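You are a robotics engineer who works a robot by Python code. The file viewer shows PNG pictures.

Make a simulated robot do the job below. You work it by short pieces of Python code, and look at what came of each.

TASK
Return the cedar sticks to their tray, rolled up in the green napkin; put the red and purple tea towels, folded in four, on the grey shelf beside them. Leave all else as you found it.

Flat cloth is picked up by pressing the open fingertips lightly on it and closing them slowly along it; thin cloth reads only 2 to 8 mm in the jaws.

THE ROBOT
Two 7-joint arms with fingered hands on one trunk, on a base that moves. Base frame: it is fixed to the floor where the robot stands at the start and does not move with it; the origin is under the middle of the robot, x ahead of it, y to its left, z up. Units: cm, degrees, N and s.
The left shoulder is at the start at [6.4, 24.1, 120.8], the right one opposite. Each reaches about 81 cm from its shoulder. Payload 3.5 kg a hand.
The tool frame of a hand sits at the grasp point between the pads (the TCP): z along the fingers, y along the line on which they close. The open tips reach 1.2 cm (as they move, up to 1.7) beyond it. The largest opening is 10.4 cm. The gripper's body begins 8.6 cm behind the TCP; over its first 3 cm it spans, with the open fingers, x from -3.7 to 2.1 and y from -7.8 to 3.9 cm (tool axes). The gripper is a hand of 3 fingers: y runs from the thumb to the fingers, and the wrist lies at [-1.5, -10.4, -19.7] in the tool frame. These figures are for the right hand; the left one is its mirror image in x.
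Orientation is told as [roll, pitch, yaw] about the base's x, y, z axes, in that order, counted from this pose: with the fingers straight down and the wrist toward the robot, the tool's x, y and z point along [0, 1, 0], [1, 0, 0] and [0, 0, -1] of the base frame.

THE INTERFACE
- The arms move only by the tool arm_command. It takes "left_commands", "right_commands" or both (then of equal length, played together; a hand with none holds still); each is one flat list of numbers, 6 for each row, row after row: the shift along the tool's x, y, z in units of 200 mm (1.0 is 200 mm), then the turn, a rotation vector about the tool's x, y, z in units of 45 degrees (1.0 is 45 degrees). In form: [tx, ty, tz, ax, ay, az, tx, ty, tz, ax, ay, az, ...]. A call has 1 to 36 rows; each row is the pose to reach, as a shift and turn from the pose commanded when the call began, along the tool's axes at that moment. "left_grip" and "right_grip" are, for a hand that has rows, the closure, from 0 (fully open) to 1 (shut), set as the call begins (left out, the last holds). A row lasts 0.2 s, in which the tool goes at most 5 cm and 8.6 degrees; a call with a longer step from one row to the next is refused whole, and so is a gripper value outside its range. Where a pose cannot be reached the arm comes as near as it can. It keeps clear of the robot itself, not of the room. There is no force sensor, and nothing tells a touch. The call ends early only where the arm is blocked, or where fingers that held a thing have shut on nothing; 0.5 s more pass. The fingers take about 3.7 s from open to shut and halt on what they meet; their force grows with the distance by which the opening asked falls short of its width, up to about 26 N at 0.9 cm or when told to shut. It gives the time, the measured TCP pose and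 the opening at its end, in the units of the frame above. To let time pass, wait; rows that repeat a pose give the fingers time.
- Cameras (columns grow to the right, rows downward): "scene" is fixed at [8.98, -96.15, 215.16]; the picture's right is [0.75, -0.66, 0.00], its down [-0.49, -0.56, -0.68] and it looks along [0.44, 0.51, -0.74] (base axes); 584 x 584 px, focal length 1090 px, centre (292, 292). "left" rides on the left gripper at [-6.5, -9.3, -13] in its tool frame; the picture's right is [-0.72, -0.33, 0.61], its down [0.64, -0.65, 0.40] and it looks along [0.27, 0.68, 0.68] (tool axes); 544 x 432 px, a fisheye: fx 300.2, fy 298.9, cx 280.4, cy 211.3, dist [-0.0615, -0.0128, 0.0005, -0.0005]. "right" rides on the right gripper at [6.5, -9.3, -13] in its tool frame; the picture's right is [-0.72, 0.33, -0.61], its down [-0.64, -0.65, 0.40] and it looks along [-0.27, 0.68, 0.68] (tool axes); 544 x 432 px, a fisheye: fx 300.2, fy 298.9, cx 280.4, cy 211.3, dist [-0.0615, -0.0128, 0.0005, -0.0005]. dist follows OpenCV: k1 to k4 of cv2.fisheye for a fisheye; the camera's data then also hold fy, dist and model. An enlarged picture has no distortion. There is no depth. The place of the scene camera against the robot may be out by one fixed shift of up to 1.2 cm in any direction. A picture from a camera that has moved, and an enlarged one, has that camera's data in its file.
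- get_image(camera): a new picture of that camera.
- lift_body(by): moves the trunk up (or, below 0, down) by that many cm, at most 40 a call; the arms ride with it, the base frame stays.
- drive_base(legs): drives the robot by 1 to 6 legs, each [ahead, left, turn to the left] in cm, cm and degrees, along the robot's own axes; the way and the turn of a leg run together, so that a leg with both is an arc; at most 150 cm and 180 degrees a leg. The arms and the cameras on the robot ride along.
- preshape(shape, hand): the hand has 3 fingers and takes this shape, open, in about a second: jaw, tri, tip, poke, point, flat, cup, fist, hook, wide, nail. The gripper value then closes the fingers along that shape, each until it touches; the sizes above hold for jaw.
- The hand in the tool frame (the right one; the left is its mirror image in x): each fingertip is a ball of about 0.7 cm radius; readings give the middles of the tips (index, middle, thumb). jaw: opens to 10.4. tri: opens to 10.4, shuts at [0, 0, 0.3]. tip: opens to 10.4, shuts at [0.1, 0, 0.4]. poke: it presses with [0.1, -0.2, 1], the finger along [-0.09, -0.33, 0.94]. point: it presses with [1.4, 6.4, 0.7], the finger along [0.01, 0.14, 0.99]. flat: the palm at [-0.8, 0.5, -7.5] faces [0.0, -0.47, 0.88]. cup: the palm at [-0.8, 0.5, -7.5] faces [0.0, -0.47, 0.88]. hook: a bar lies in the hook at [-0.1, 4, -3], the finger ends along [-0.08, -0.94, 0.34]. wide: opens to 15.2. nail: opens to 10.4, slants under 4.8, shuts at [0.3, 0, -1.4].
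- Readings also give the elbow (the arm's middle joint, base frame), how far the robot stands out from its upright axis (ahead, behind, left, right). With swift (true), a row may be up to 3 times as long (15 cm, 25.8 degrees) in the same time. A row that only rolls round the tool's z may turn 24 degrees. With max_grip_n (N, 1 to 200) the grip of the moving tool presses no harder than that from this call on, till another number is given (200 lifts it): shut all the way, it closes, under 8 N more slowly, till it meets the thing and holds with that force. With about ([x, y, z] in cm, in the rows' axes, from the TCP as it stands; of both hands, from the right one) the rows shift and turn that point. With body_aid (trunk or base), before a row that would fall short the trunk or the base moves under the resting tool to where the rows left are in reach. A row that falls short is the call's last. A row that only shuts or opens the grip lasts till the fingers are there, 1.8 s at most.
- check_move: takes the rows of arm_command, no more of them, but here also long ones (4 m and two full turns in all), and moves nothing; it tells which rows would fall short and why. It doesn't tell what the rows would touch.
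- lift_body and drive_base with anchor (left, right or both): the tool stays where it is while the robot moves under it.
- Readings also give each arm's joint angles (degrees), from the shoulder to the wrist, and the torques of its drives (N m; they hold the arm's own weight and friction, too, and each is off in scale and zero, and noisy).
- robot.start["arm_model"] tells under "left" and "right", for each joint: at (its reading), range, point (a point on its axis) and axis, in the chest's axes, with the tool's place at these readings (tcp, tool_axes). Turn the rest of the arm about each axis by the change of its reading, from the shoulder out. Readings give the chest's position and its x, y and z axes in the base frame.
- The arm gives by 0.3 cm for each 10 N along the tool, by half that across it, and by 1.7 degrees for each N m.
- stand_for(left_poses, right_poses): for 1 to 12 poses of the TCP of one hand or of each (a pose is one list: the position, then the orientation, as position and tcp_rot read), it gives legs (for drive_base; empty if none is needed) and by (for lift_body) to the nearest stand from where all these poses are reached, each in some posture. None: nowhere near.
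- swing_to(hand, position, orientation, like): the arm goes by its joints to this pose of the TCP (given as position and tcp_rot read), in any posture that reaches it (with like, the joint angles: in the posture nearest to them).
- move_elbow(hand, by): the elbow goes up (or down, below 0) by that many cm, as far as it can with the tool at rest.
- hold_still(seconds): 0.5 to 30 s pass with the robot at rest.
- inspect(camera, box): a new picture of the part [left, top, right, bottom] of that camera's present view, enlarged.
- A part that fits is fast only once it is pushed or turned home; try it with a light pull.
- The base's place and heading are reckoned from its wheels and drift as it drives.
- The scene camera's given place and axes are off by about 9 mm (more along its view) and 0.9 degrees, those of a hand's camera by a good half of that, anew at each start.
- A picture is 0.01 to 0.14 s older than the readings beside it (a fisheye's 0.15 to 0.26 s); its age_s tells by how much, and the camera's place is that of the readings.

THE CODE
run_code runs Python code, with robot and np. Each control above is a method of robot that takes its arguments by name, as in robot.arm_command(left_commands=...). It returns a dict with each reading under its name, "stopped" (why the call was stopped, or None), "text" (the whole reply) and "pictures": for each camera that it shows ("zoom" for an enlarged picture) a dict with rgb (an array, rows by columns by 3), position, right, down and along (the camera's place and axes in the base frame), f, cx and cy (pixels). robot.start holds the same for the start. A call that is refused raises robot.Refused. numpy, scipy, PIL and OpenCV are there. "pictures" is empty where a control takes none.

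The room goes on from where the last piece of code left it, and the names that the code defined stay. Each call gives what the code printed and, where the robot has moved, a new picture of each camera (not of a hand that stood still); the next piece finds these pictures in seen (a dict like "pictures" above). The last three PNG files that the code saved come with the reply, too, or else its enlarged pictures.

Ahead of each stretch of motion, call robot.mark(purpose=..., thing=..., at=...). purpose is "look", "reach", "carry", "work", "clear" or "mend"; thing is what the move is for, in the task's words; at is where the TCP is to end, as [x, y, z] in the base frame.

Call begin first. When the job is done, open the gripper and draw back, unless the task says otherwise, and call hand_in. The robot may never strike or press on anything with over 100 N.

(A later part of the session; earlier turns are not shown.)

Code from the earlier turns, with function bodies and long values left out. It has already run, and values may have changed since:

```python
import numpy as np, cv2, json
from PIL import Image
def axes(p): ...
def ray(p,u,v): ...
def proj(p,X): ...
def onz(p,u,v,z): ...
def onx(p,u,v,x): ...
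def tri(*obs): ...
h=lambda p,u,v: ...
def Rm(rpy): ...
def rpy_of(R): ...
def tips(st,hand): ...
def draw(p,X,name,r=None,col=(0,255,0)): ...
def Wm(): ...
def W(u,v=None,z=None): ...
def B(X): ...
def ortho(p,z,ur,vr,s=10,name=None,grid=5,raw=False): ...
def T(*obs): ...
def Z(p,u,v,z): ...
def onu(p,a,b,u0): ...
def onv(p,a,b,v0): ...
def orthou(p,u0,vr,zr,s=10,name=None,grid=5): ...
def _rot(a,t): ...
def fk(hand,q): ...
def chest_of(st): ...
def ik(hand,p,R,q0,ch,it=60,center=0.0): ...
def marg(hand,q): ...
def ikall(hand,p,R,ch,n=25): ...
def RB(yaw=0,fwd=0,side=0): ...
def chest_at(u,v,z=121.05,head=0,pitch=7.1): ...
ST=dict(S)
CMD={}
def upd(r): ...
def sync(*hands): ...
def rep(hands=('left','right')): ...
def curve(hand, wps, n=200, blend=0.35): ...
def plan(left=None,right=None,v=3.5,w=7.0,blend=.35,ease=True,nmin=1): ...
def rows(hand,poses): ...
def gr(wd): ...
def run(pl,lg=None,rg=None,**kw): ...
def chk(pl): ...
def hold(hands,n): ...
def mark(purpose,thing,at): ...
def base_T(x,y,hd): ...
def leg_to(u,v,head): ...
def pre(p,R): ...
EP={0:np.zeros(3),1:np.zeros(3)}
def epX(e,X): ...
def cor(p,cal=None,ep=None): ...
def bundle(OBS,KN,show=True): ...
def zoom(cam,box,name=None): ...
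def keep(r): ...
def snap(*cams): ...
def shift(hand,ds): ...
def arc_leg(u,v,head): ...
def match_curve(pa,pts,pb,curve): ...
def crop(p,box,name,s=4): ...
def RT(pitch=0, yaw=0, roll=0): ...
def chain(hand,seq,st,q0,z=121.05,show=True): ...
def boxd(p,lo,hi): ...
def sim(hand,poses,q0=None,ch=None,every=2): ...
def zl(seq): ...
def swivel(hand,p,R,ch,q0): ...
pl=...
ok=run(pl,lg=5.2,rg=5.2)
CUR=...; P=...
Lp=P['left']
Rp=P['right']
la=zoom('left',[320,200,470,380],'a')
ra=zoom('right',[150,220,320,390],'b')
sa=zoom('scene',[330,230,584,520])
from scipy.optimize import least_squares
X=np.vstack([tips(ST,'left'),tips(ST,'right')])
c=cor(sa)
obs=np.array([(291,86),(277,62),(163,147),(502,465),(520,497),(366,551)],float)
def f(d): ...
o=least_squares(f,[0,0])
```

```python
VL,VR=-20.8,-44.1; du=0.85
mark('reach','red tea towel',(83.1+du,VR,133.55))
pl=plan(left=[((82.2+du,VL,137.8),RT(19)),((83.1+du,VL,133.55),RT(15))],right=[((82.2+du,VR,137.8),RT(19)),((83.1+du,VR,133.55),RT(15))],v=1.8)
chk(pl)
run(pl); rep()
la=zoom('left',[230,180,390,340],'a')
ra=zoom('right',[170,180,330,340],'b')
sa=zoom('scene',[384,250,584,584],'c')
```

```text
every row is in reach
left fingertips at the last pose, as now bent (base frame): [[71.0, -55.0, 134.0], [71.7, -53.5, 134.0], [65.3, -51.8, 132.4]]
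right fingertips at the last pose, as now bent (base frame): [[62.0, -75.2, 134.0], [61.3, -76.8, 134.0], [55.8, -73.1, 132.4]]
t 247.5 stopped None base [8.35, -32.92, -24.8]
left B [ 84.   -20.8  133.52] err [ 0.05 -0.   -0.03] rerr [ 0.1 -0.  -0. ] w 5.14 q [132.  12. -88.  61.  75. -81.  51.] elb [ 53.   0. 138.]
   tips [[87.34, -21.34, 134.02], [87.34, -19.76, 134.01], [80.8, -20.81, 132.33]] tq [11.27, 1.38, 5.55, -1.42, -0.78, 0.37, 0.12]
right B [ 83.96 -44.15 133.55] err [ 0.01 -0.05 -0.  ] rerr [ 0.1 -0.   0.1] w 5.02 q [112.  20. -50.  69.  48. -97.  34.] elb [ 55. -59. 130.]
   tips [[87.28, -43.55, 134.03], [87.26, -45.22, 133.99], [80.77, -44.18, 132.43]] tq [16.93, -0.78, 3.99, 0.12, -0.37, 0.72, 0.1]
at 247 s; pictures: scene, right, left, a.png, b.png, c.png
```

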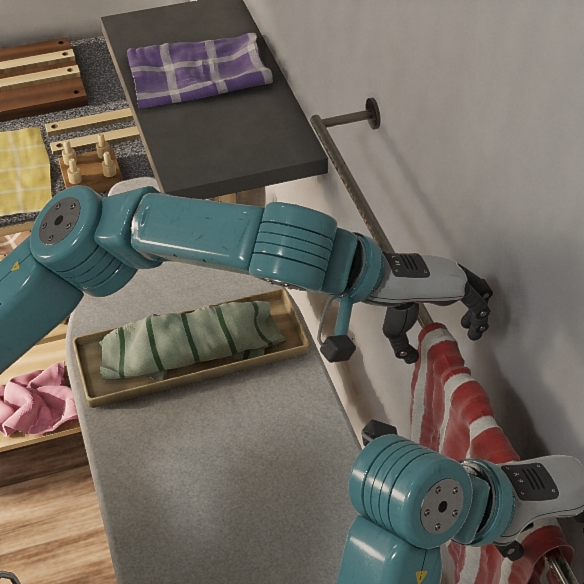

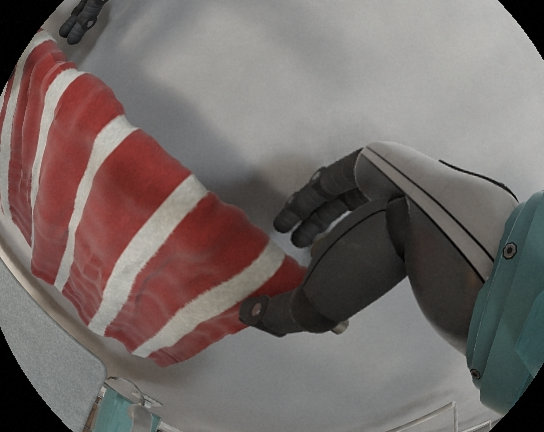

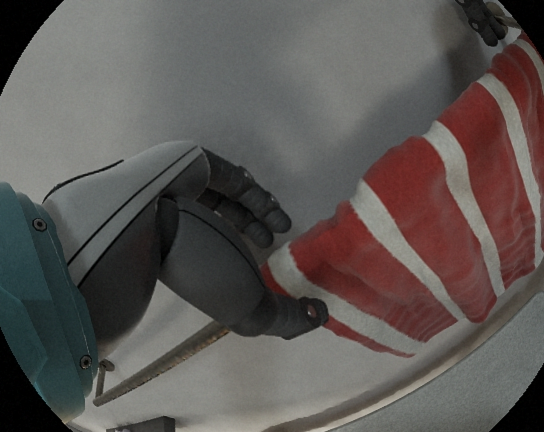

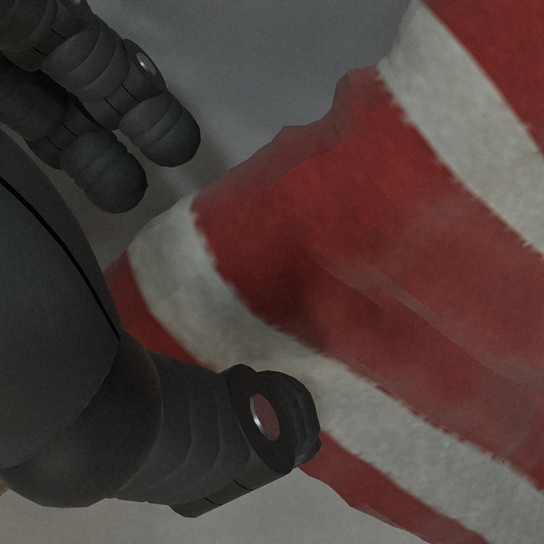

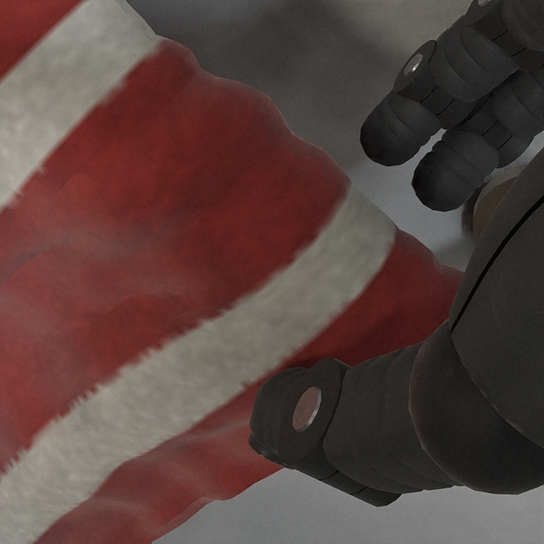

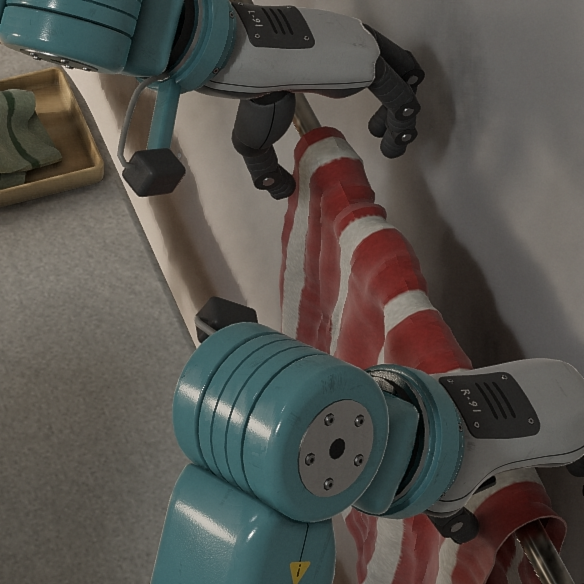

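```python
run(hold(['left','right'],6),lg=0,rg=0,max_grip_n=8); rep()
pl={h:[(CMD[h][0]-CMD[h][1][:,2]*2.3*(i+1)/10,CMD[h][1]) for i in range(10)] for h in ('left','right')}
run(pl,max_grip_n=10); rep()
la=zoom('left',[230,180,390,340],'a')
ra=zoom('right',[170,180,330,340],'b')
sa=zoom('scene',[384,250,584,584],'c')
```

```text
t 251.0 stopped None base [8.35, -32.93, -24.8]
left B [ 84.02 -20.75 133.72] err [0.07 0.05 0.17] rerr [ 0. -0.  0.] w 0.77 q [132.  11. -88.  60.  75. -81.  50.] elb [ 53.   0. 138.]
   tips [[85.01, -21.44, 133.47], [85.03, -19.77, 133.5], [82.23, -20.75, 132.94]] tq [9.88, 0.87, 5.13, -0.44, -0.32, -0.02, 0.1]
right B [ 84.   -44.11 133.67] err [ 0.05 -0.01  0.12] rerr [ 0.  -0.   0.1] w 0.69 q [112.  19. -50.  69.  48. -97.  34.] elb [ 55. -59. 130.]
   tips [[84.91, -43.49, 133.37], [84.88, -45.22, 133.45], [82.08, -44.07, 132.9]] tq [14.69, -0.07, 2.98, 0.47, -0.03, 0.11, 0.05]
t 253.5 stopped None base [8.34, -32.92, -24.8]
left B [ 83.38 -20.77 135.81] err [0.02 0.03 0.04] rerr [ 0.2 -0.   0. ] w 0.13 q [133.  10. -87.  57.  76. -83.  48.] elb [ 52.  -1. 139.]
   tips [[83.85, -21.51, 135.5], [83.69, -19.77, 135.49], [82.24, -20.75, 135.38]] tq [11.32, 1.52, 5.33, -1.15, -0.86, 0.48, 0.13]
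right B [ 83.38 -44.08 135.78] err [0.02 0.02 0.01] rerr [ 0.1 -0.   0.1] w 0.0 q [115.  18. -49.  66.  49. -98.  32.] elb [ 55. -58. 131.]
   tips [[83.6, -43.31, 135.38], [83.72, -45.17, 135.37], [82.15, -44.0, 135.18]] tq [16.44, 0.38, 3.61, 0.85, -0.34, 0.66, 0.17]
at 255 s; pictures: scene, right, left, a.png, b.png, c.png
```

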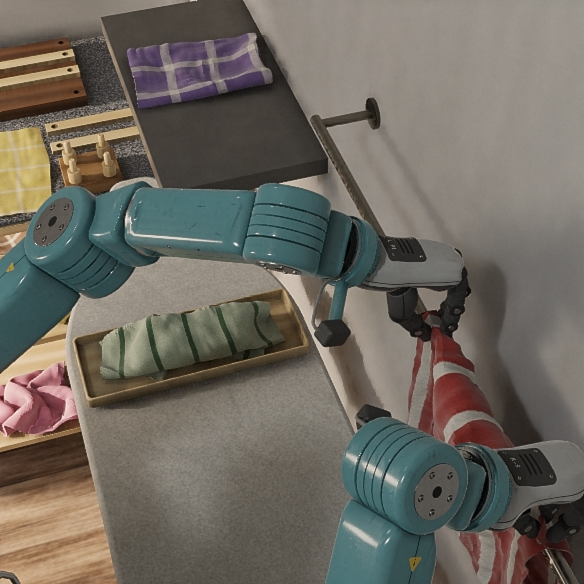

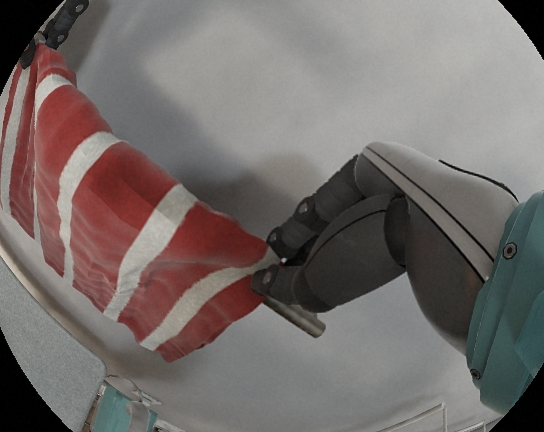

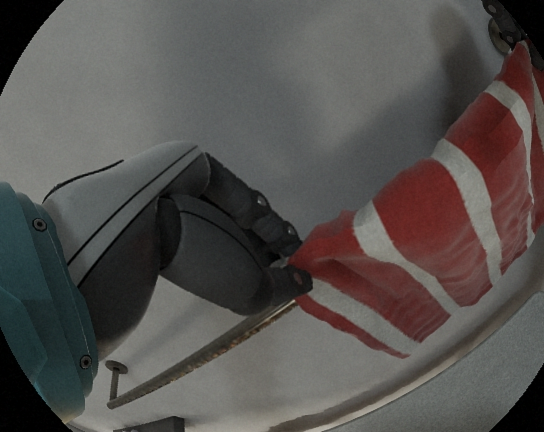

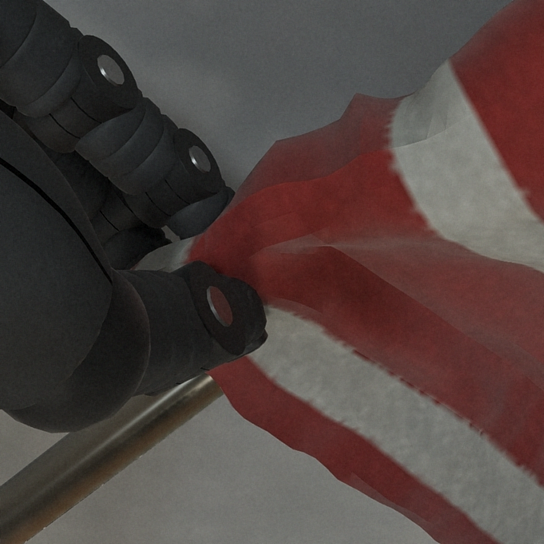

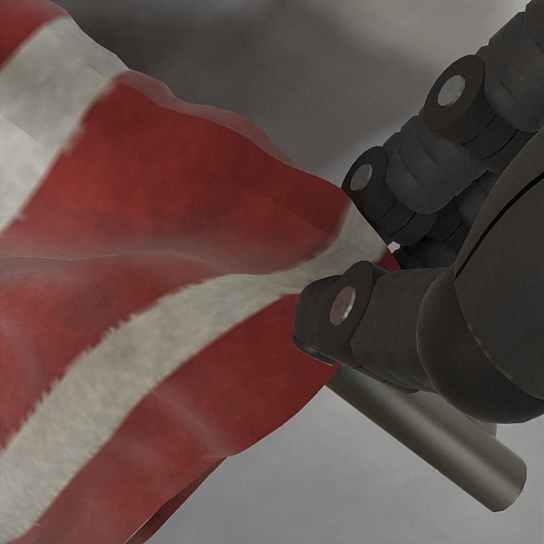

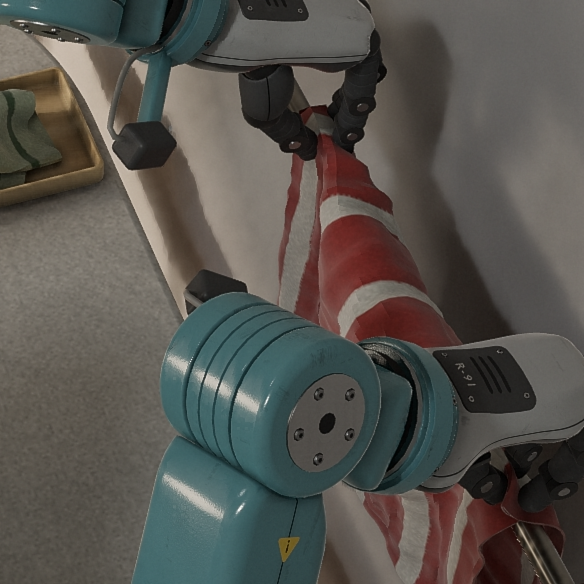

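```python
mark('carry','red tea towel',(76+du,VR,149))
pl=plan(left=[((81.3+du,VL+0.2,143),RT(22)),((76+du,VL+0.3,149),RT(28))],right=[((81.3+du,VR-0.1,143),RT(22)),((76+du,VR-0.2,149),RT(28))],v=2.5)
chk(pl); run(pl); rep()
P=snap()
Image.fromarray(P['right']['rgb']).resize((1088,864),Image.LANCZOS).save('b.png')
Image.fromarray(P['left']['rgb']).resize((1088,864),Image.LANCZOS).save('a.png')
sa=zoom('scene',[304,250,584,584],'c')
```

```text
every row is in reach
left fingertips at the last pose, as now bent (base frame): [[62.0, -50.8, 148.8], [62.7, -49.2, 148.8], [61.0, -49.6, 148.3]]
right fingertips at the last pose, as now bent (base frame): [[52.6, -71.1, 148.7], [52.0, -72.8, 148.7], [51.3, -71.2, 148.1]]
t 257.3 stopped None base [8.34, -32.92, -24.8]
left B [ 76.86 -20.51 149.  ] err [ 0.01 -0.01 -0.  ] rerr [ 0.  -0.   0.1] w 0.13 q [147.  11. -83.  59.  75. -86.  48.] elb [ 47.  -0. 144.]
   tips [[77.39, -21.25, 148.81], [77.39, -19.54, 148.89], [75.85, -20.49, 148.33]] tq [8.34, 1.75, 4.73, -1.9, -0.85, 0.45, 0.18]
right B [ 76.9  -44.31 149.04] err [ 0.05 -0.01  0.04] rerr [-0.   0.1  0.1] w 0.0 q [ 128.   18.  -47.   67.   48. -101.   32.] elb [ 51. -59. 138.]
   tips [[77.02, -43.66, 148.74], [77.12, -45.41, 148.68], [75.84, -44.23, 148.18]] tq [13.85, -0.89, 2.73, -0.54, -0.45, 0.89, 0.12]
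at 258 s; pictures: scene, right, left, b.png, a.png, c.png
```

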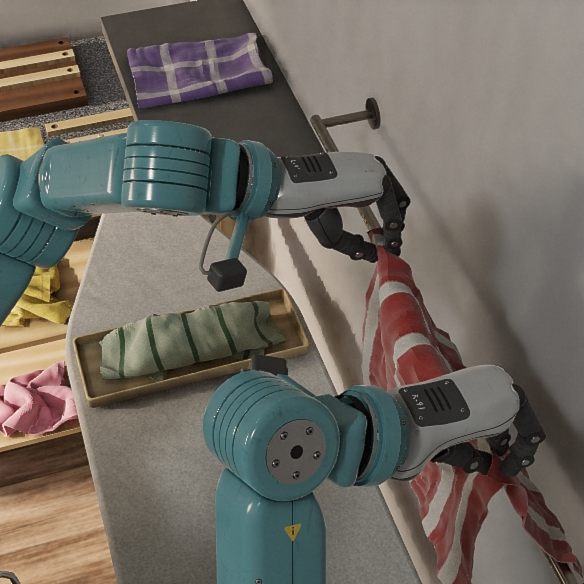

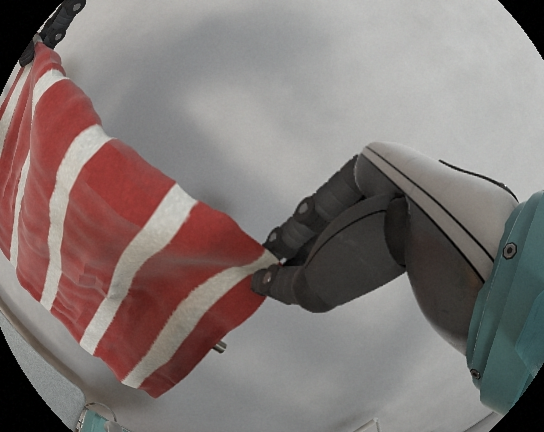

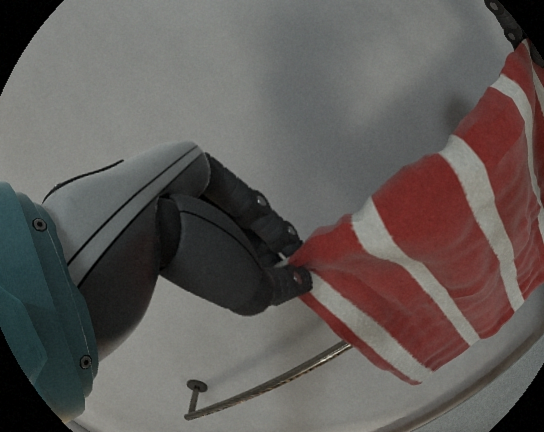

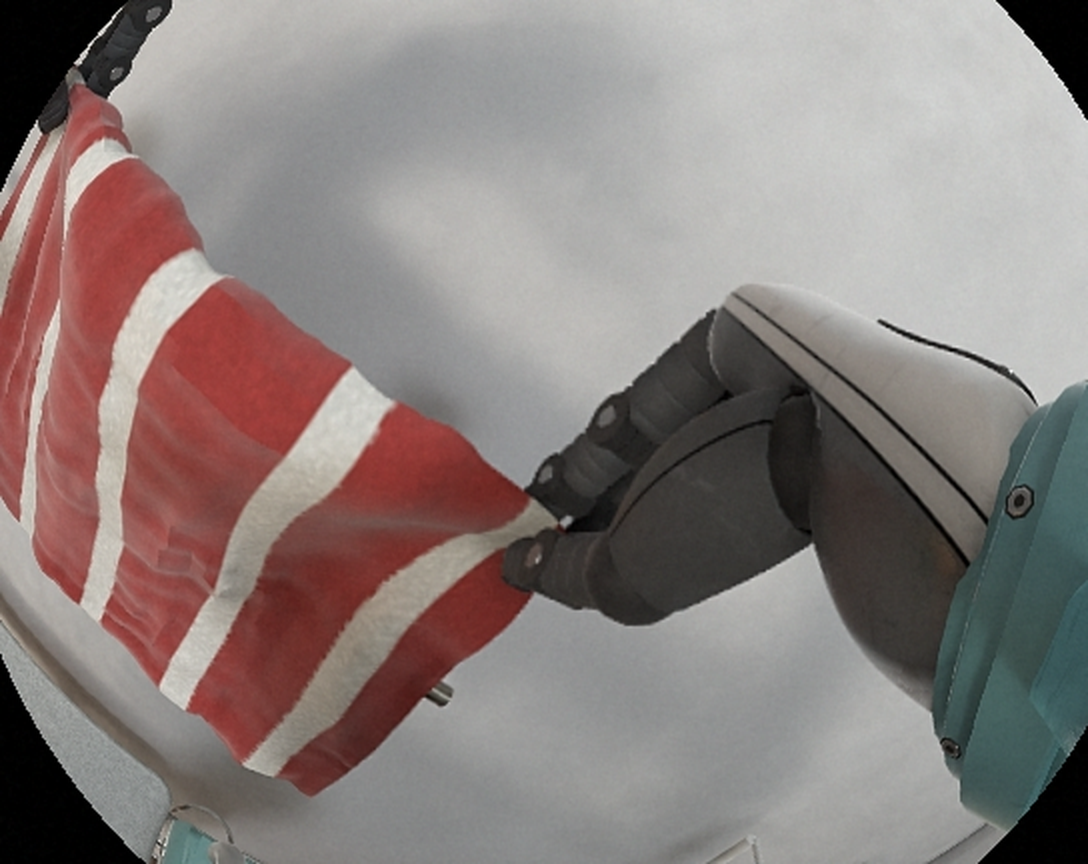

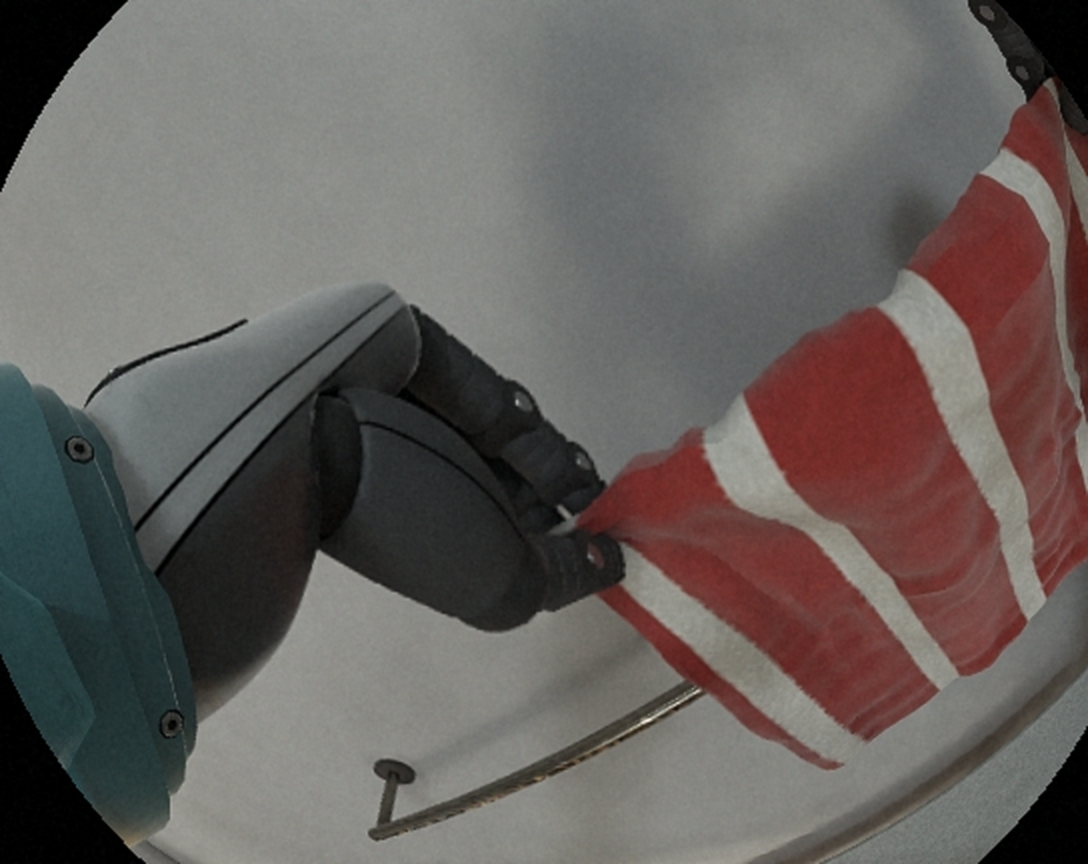

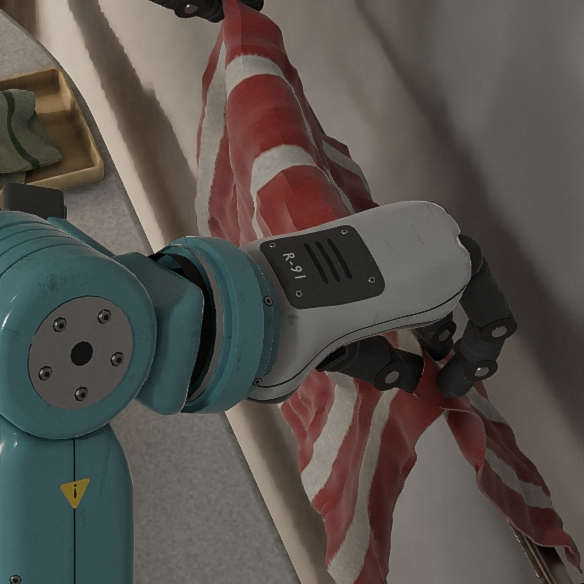

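```python
leg=arc_leg(-2.1,1.5,0); print(leg)
mark('carry','red tea towel',(53.5,-15,149))
r=robot.drive_base(legs=[leg]); upd(r); sync(); CUR+=1; EP[CUR]=np.zeros(3)
rep()
P=snap()
Image.fromarray(P['right']['rgb']).resize((1088,864),Image.LANCZOS).save('b.png')
Image.fromarray(P['left']['rgb']).resize((1088,864),Image.LANCZOS).save('a.png')
sa=zoom('scene',[0,100,340,440])
draw(cor(sa),np.vstack([tips(ST,'left'),tips(ST,'right')]),'c',r=.7)
```

```text
[-23.305109585877084, 28.01994557757432, 0.8000000000000007]
t 260.4 stopped None base [-0.75, 2.32, -24.0]
left B [ 53.98   8.5  148.99] err [0. 0. 0.] rerr [0. 0. 0.] w 0.13 q [147.  11. -83.  58.  75. -86.  48.] elb [ 24.  29. 144.]
   tips [[54.52, 7.77, 148.8], [54.51, 9.48, 148.88], [52.97, 8.51, 148.32]] tq [9.1, 1.79, 4.51, -1.9, -0.97, 0.44, 0.11]
right B [ 54.23 -15.32 148.97] err [0. 0. 0.] rerr [0. 0. 0.] w 0.0 q [ 128.   18.  -46.   67.   48. -102.   32.] elb [ 29. -30. 138.]
   tips [[54.34, -14.67, 148.67], [54.45, -16.41, 148.61], [53.17, -15.25, 148.11]] tq [13.8, -0.38, 3.03, -0.21, -0.4, 0.88, 0.1]
at 263 s; pictures: scene, right, left, b.png, a.png, c.png
```

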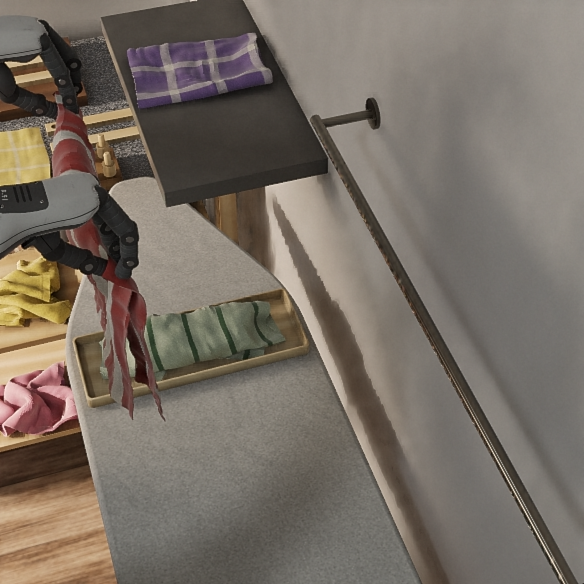

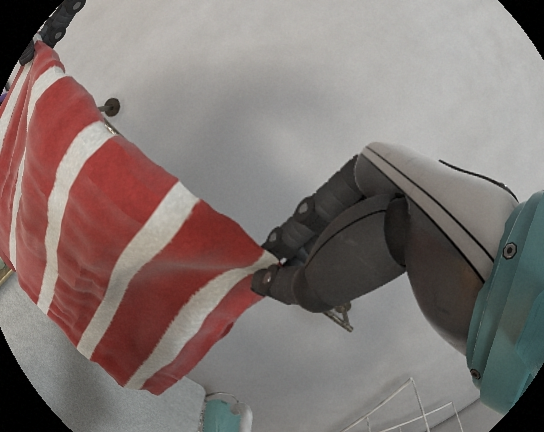

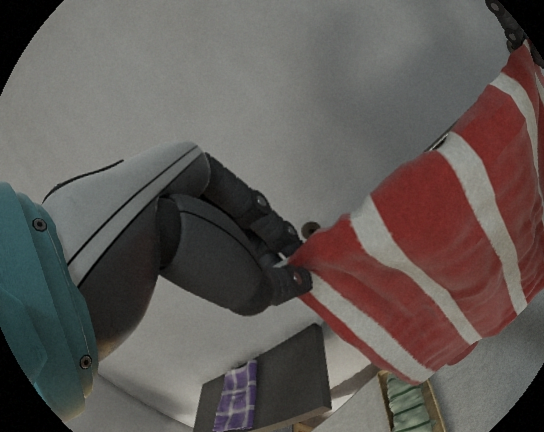

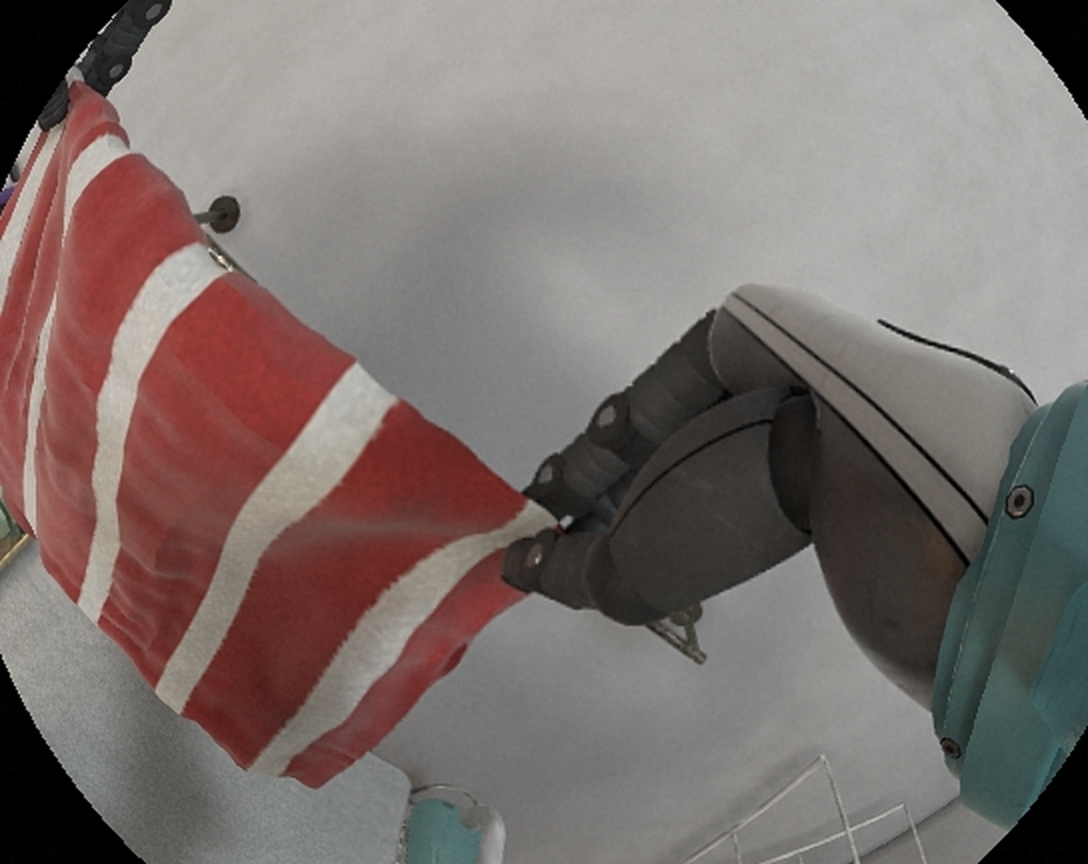

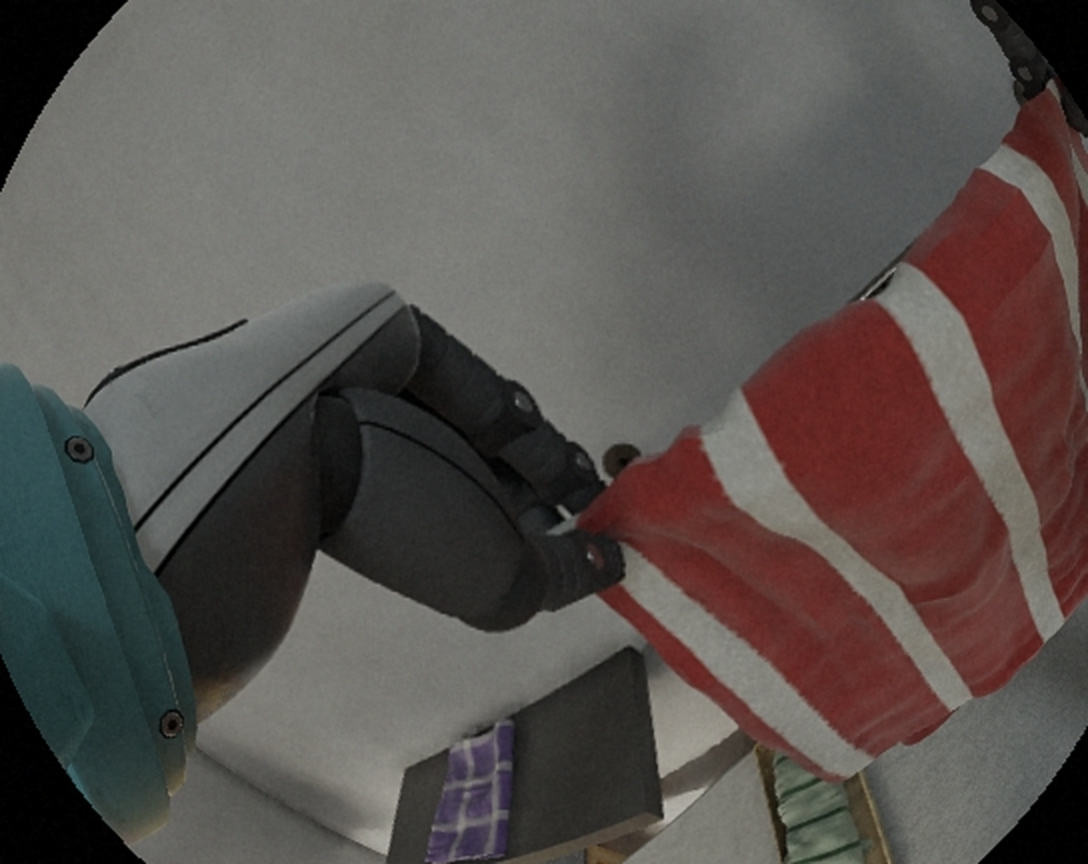

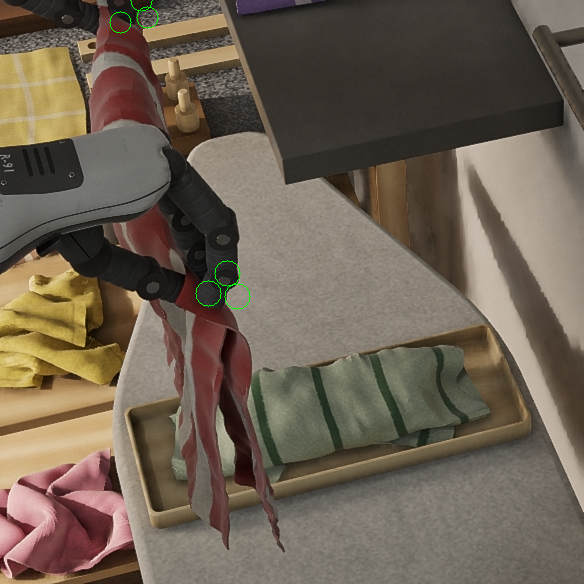

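```python
s1=zoom('scene',[60,210,180,330]); s2=zoom('scene',[0,40,120,160])
draw(cor(s1),tips(ST,'right'),'a',r=.7); draw(cor(s2),tips(ST,'left'),'b',r=.7)
print(proj(cor(s1),tips(ST,'right')).round(0),proj(cor(s2),tips(ST,'left')).round(0))
Lp=P['left']; Rp=P['right']
# rail mounts and shelf corners in the odometry frame
print('mount L',T((Lp,311,229),(Rp,112,107)))
print('shelf front right top',Z(Lp,322,412,113),'shelf wall right top',Z(Lp,316,324,113))
print('stripe5 bottom',T((Lp,522,321),(Rp,45,311)),'stripe2',T((Lp,481,352),(Rp,15,262)))
print('bottom left',onu(Lp,418,389,53),'bottom right',onu(Rp,158,394,53),onu(Rp,158,394,54))
```

```text
[[351. 237.]
 [379. 303.]
 [298. 294.]] [[417. 341.]
 [400. 292.]
 [340. 354.]]
mount L (array([ 91.35,  16.46, 133.42]), array([0.09, 0.09]))
shelf front right top [ 65.52  33.6  113.  ] shelf wall right top [ 90.89  32.72 113.  ]
stripe5 bottom (array([ 53.08,  -3.  , 126.98]), array([0.66, 0.66])) stripe2 (array([ 52.68,   2.36, 129.72]), array([0.95, 0.95]))
bottom left [ 53.    10.07 128.27] bottom right [ 53.   -17.4  129.24] [ 54.   -18.03 127.3 ]
at 263 s; pictures: a.png, b.png
```

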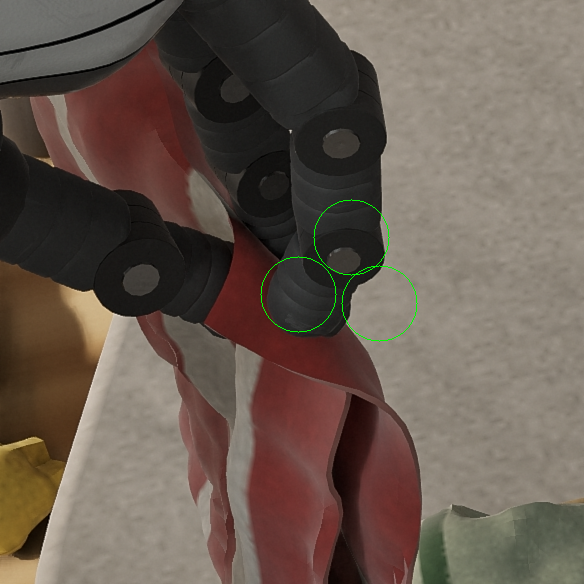

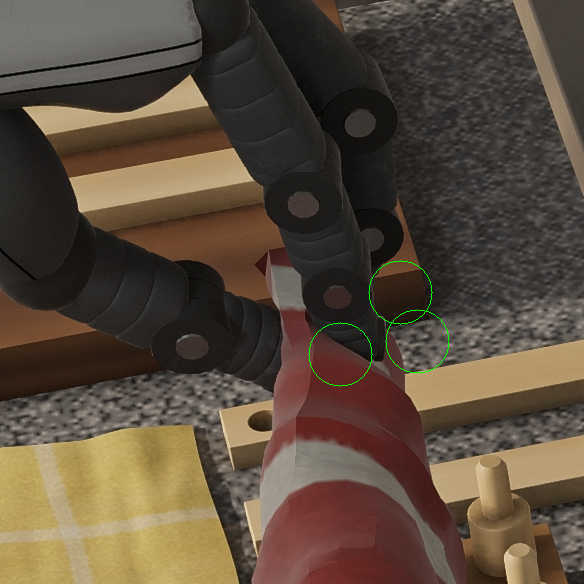

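```python
du=1.3
path=[(46,130,18),(43,113,12),(43.8,102,10),(52,94.5,16),(62.5,91.3,20)]
vl=[10,11.2,11.5,11.5,11.5]
pl=plan(left=[((u+du,v,z),RT(p)) for (u,z,p),v in zip(path,vl)],right=[((u+du,v-23.9,z),RT(p)) for (u,z,p),v in zip(path,vl)],v=3.0)
print(len(pl['left'])); chk(pl)
_=sim('right',pl['right'],every=4); _=sim('left',pl['left'],every=4)
```

```text
25
every row is in reach
left fingertips at the last pose, as now bent (base frame): [[63.1, -16.2, 91.0], [63.9, -14.7, 91.1], [62.0, -15.0, 90.7]]
right fingertips at the last pose, as now bent (base frame): [[53.6, -36.6, 91.1], [52.9, -38.3, 91.0], [52.3, -36.7, 90.6]]
[ 53.7 -15.2 147.5] [132.  24. -59.  72.  60. -97.  39.] m 18 e 0.0 elb [ 27. -32. 138.] dE 80.5 dF 75.5 dTray 71.1 cam 65.1
[ 49.7 -14.4 136.4] [136.  38. -79. 100.  75. -92.  60.] m 23 e 0.0 elb [ 24. -39. 137.] dE 86.8 dF 70.6 dTray 75.9 cam 60.2
[ 46.4 -13.6 125.1] [130.  44. -85. 120.  73. -90.  76.] m 24 e 0.0 elb [ 24. -41. 134.] dE 88.1 dF 66.1 dTray 76.0 cam 56.1
[ 44.6 -12.8 113.5] [119.  45. -91. 133.  62. -88.  88.] m 11 e 0.0 elb [ 26. -42. 129.] dE 86.8 dF 62.1 dTray 73.7 cam 52.9
[ 46.  -12.4 101.9] [ 98.  45. -94. 132.  41. -86.  91.] m 12 e 0.0 elb [ 28. -42. 121.] dE 84.4 dF 58.5 dTray 68.9 cam 50.4
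[ 54.8 -12.4  94.2] [ 74.  40. -83. 112.  19. -75.  79.] m 32 e 0.0 elb [ 28. -39. 111.] dE 82.2 dF 54.4 dTray 63.8 cam 46.4
[ 63.8 -12.4  91.3] [ 66.  29. -71.  88.  12. -61.  68.] m 52 e 0.0 elb [ 29. -35. 107.] dE 77.9 dF 51.1 dTray 58.3 cam 43.4
[ 53.5   8.6 147.6] [143.  12. -78.  64.  70. -89.  50.] m 26 e 0.0 elb [ 25.  29. 143.] dE 50.8 dF 52.3 dTray 54.9 cam 58.8
[ 49.6   9.5 136.5] [138.  25. -82.  94.  75. -92.  68.] m 23 e 0.0 elb [ 26.  36. 140.] dE 48.3 dF 48.6 dTray 52.2 cam 53.4
[ 46.4  10.3 125.1] [133.  32. -88. 116.  74. -90.  83.] m 25 e 0.0 elb [ 27.  39. 137.] dE 46.0 dF 45.0 dTray 49.5 cam 48.9
[ 44.6  11.1 113.5] [123.  35. -95. 129.  64. -88.  95.] m 15 e 0.0 elb [ 29.  41. 132.] dE 41.8 dF 40.0 dTray 44.6 cam 45.3
[ 46.   11.5 101.9] [102.  35. -98. 129.  42. -88.  97.] m 15 e 0.0 elb [ 31.  41. 123.] dE 36.3 dF 33.8 dTray 35.7 cam 42.4
[54.8 11.5 94.2] [ 77.  33. -87. 109.  19. -78.  83.] m 35 e 0.0 elb [ 30.  39. 112.] dE 35.8 dF 30.8 dTray 27.5 cam 37.6
[63.8 11.5 91.3] [ 67.  23. -73.  85.  10. -64.  70.] m 46 e 0.0 elb [ 30.  35. 107.] dE 36.0 dF 27.1 dTray 23.5 cam 33.8
at 263 s; pictures: scene
```

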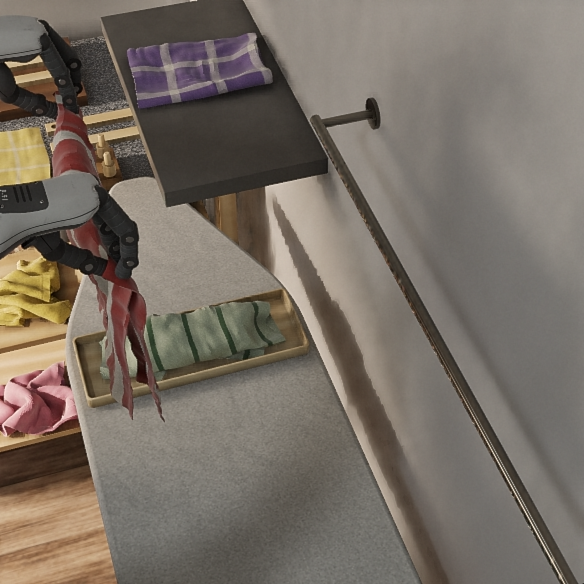

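```python
mark('work','red tea towel',(62.5+du,-12.4,91.3))
run(pl); rep()
P=snap()
Image.fromarray(P['right']['rgb']).resize((1088,864),Image.LANCZOS).save('b.png')
Image.fromarray(P['left']['rgb']).resize((1088,864),Image.LANCZOS).save('c.png')
sa=zoom('scene',[40,344,280,584],'a')
```

```text
t 268.3 stopped None base [-0.76, 2.37, -24.0]
left B [63.79 11.53 91.37] err [-0.01  0.03  0.07] rerr [ 0.1 -0.3 -0.1] w 0.03 q [  94.   22. -114.   85.   24.  -55.  100.] elb [ 34.  34. 118.]
   tips [[64.29, 10.79, 91.11], [64.2, 12.58, 91.14], [62.72, 11.5, 90.73]] tq [12.41, 0.92, 6.91, 0.03, -1.03, -0.23, 0.18]
right B [ 63.71 -12.31  91.35] err [-0.09  0.09  0.05] rerr [ 0.2 -0.1  0.1] w 0.0 q [ 78.  31. -89.  88.  17. -58.  80.] elb [ 30. -35. 112.]
   tips [[63.79, -11.66, 91.03], [63.74, -13.42, 90.95], [62.54, -12.23, 90.65]] tq [16.56, 0.88, 6.46, 0.58, -0.73, 0.3, 0.11]
at 269 s; pictures: scene, right, left, b.png, c.png, a.png
```

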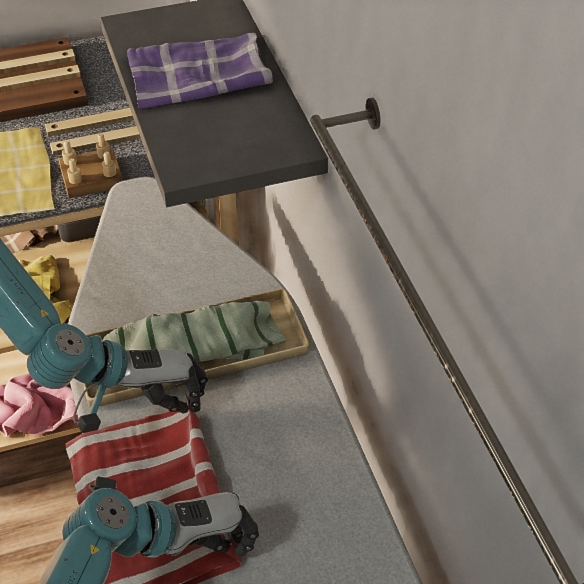

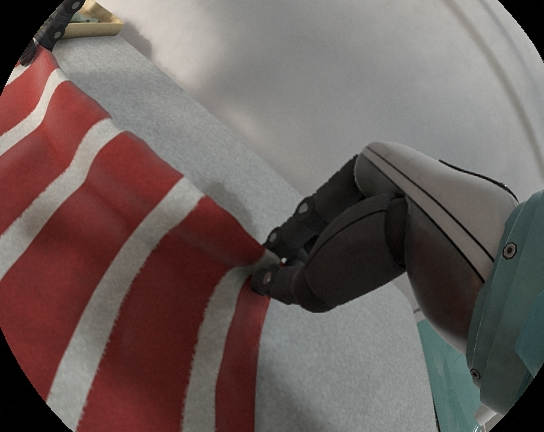

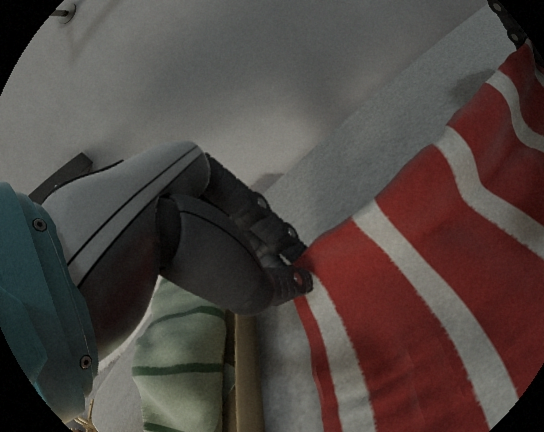

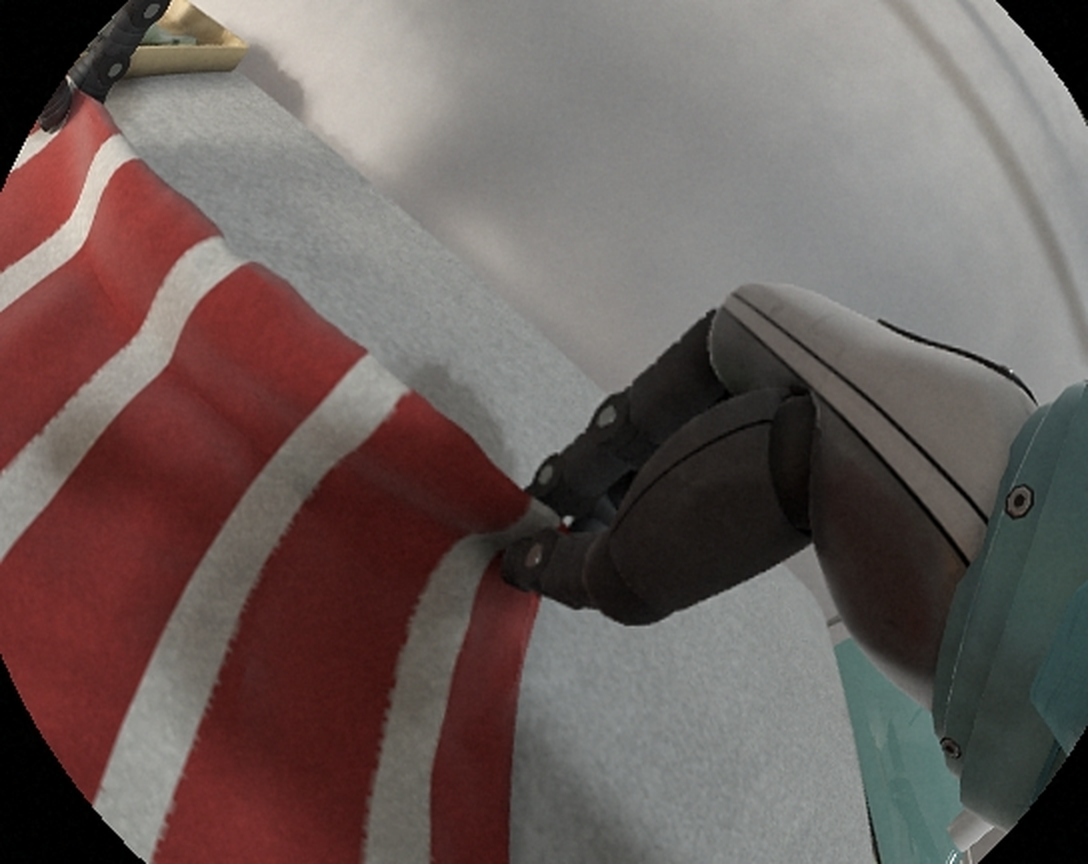

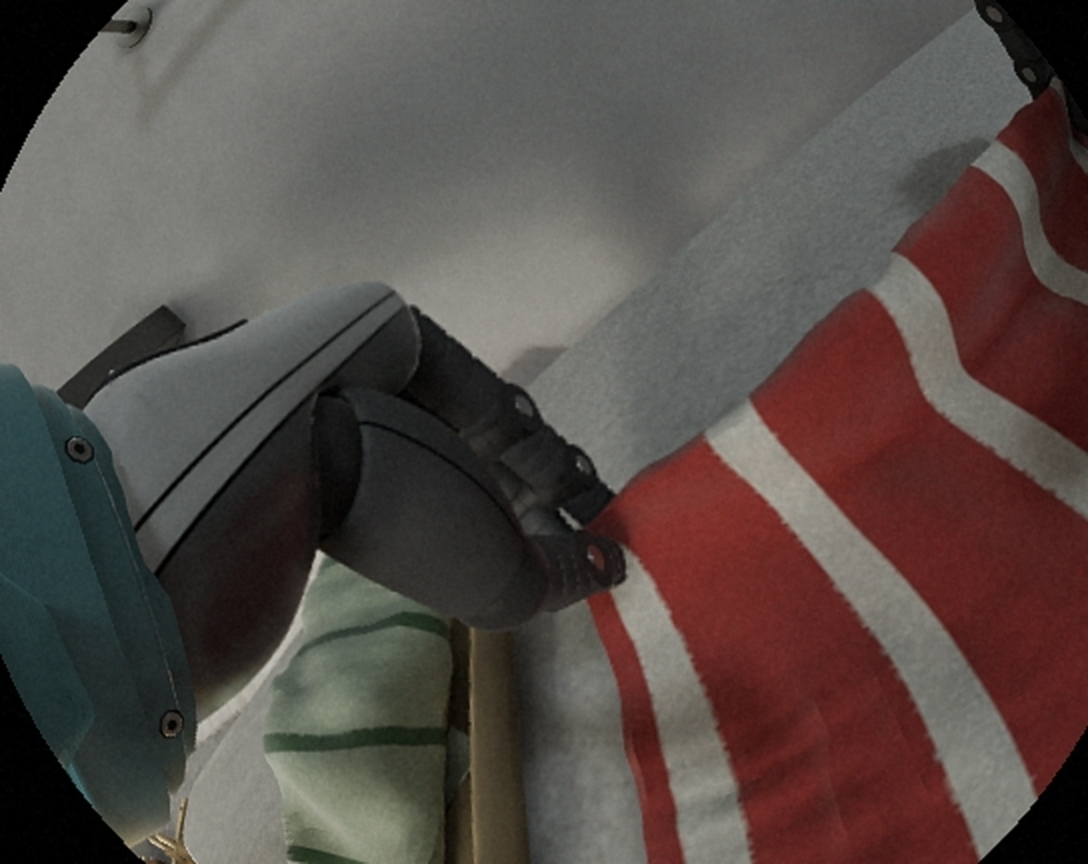

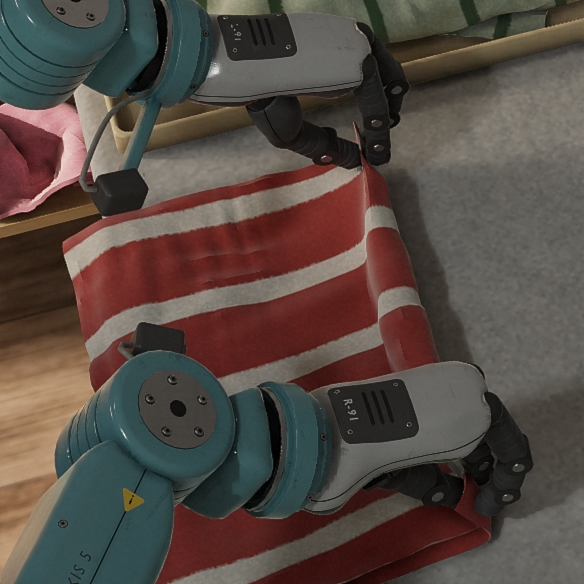

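```python
s1=zoom('scene',[155,375,225,445]); draw(cor(s1),tips(ST,'left'),'a',r=.7)
print(proj(cor(s1),tips(ST,'left')).round(0))
l1=zoom('left',[255,220,345,310],'b')
s2=zoom('scene',[50,410,130,490],'c')
```

```text
[[413. 279.]
 [381. 201.]
 [316. 284.]]
at 269 s; pictures: a.png, b.png, c.png
```

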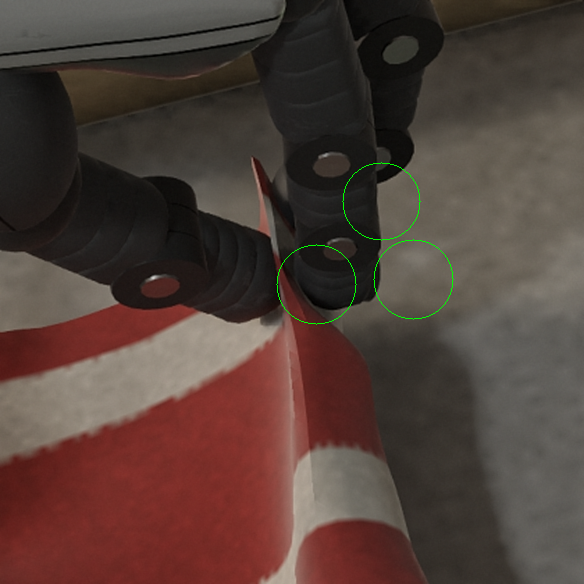

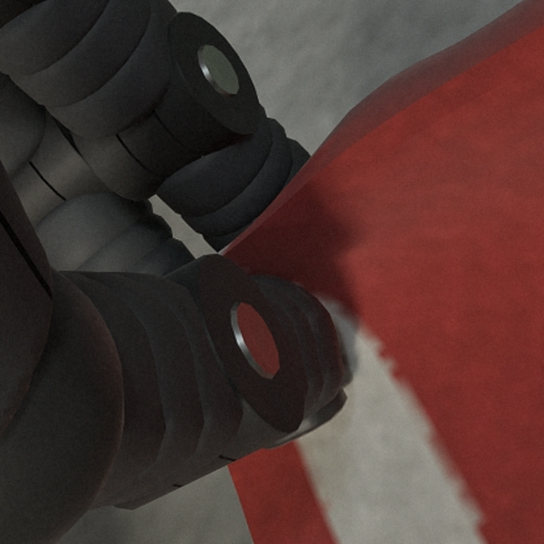

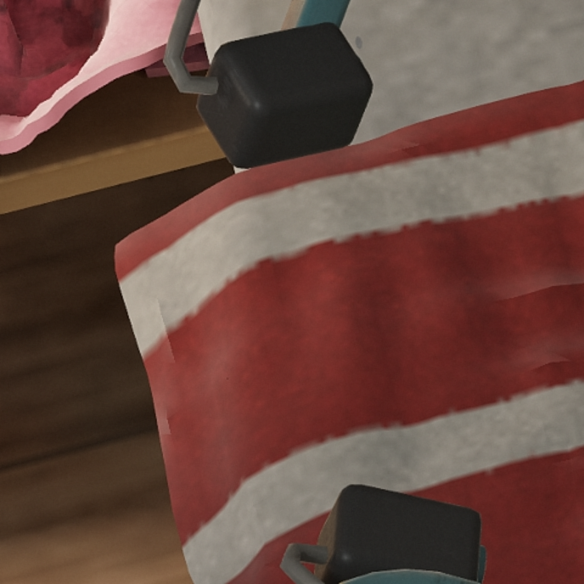

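```python
du=1.35
mark('reach','red tea towel',(39+du,10.4,87.5))
pre=shift('right',[(0,0,0),(0,0,0.1),(0,0,0.3),(0,0,0.7)])
c0=CMD['right']; CMD['right']=pre[-1]
pr=pre+plan(right=[((61.5+du,-12.3,96),RT(24)),((47+du,-9,99),RT(50,3)),((38+du,0,93),RT(73,10)),((37.3+du,8.5,88),RT(88,12)),((39.3+du,10.4,87.5),RT(90,12))],v=3.2)['right']; CMD['right']=c0
pl={'right':pr}; print(len(pr)); chk(pl)
run(pl,rg=6.4); rep()
r1=zoom('right',[150,240,290,380],'a')
s1=zoom('scene',[50,410,130,490],'b')
```

```text
20
every row is in reach
right fingertips at the last pose, as now bent (base frame): [[41.8, -6.4, 87.5], [41.5, -8.1, 87.4], [41.7, -7.0, 86.2]]
t 274.9 stopped None base [-0.76, 2.37, -24.0]
left B [63.77 11.6  91.32] err [-0.03  0.1   0.02] rerr [ 0.1 -0.3 -0.1] w 0.03 q [  94.   22. -114.   85.   24.  -55.  100.] elb [ 34.  35. 118.]
   tips [[64.27, 10.86, 91.06], [64.17, 12.65, 91.09], [62.69, 11.57, 90.68]] tq [13.06, 0.43, 6.83, -0.18, -0.95, -0.15, 0.15]
right B [40.61 10.47 87.49] err [-0.04  0.07 -0.01] rerr [ 0.1 -0.1 -0.1] w 6.26 q [  33.   -5. -100.   54.  -99.  -95.  126.] elb [ 17. -17.  94.]
   tips [[40.86, 11.09, 91.39], [41.2, 9.48, 91.5], [40.87, 10.54, 83.55]] tq [8.44, -4.78, 1.58, 3.14, -0.56, -0.32, 0.07]
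at 275 s; pictures: scene, right, a.png, b.png
```

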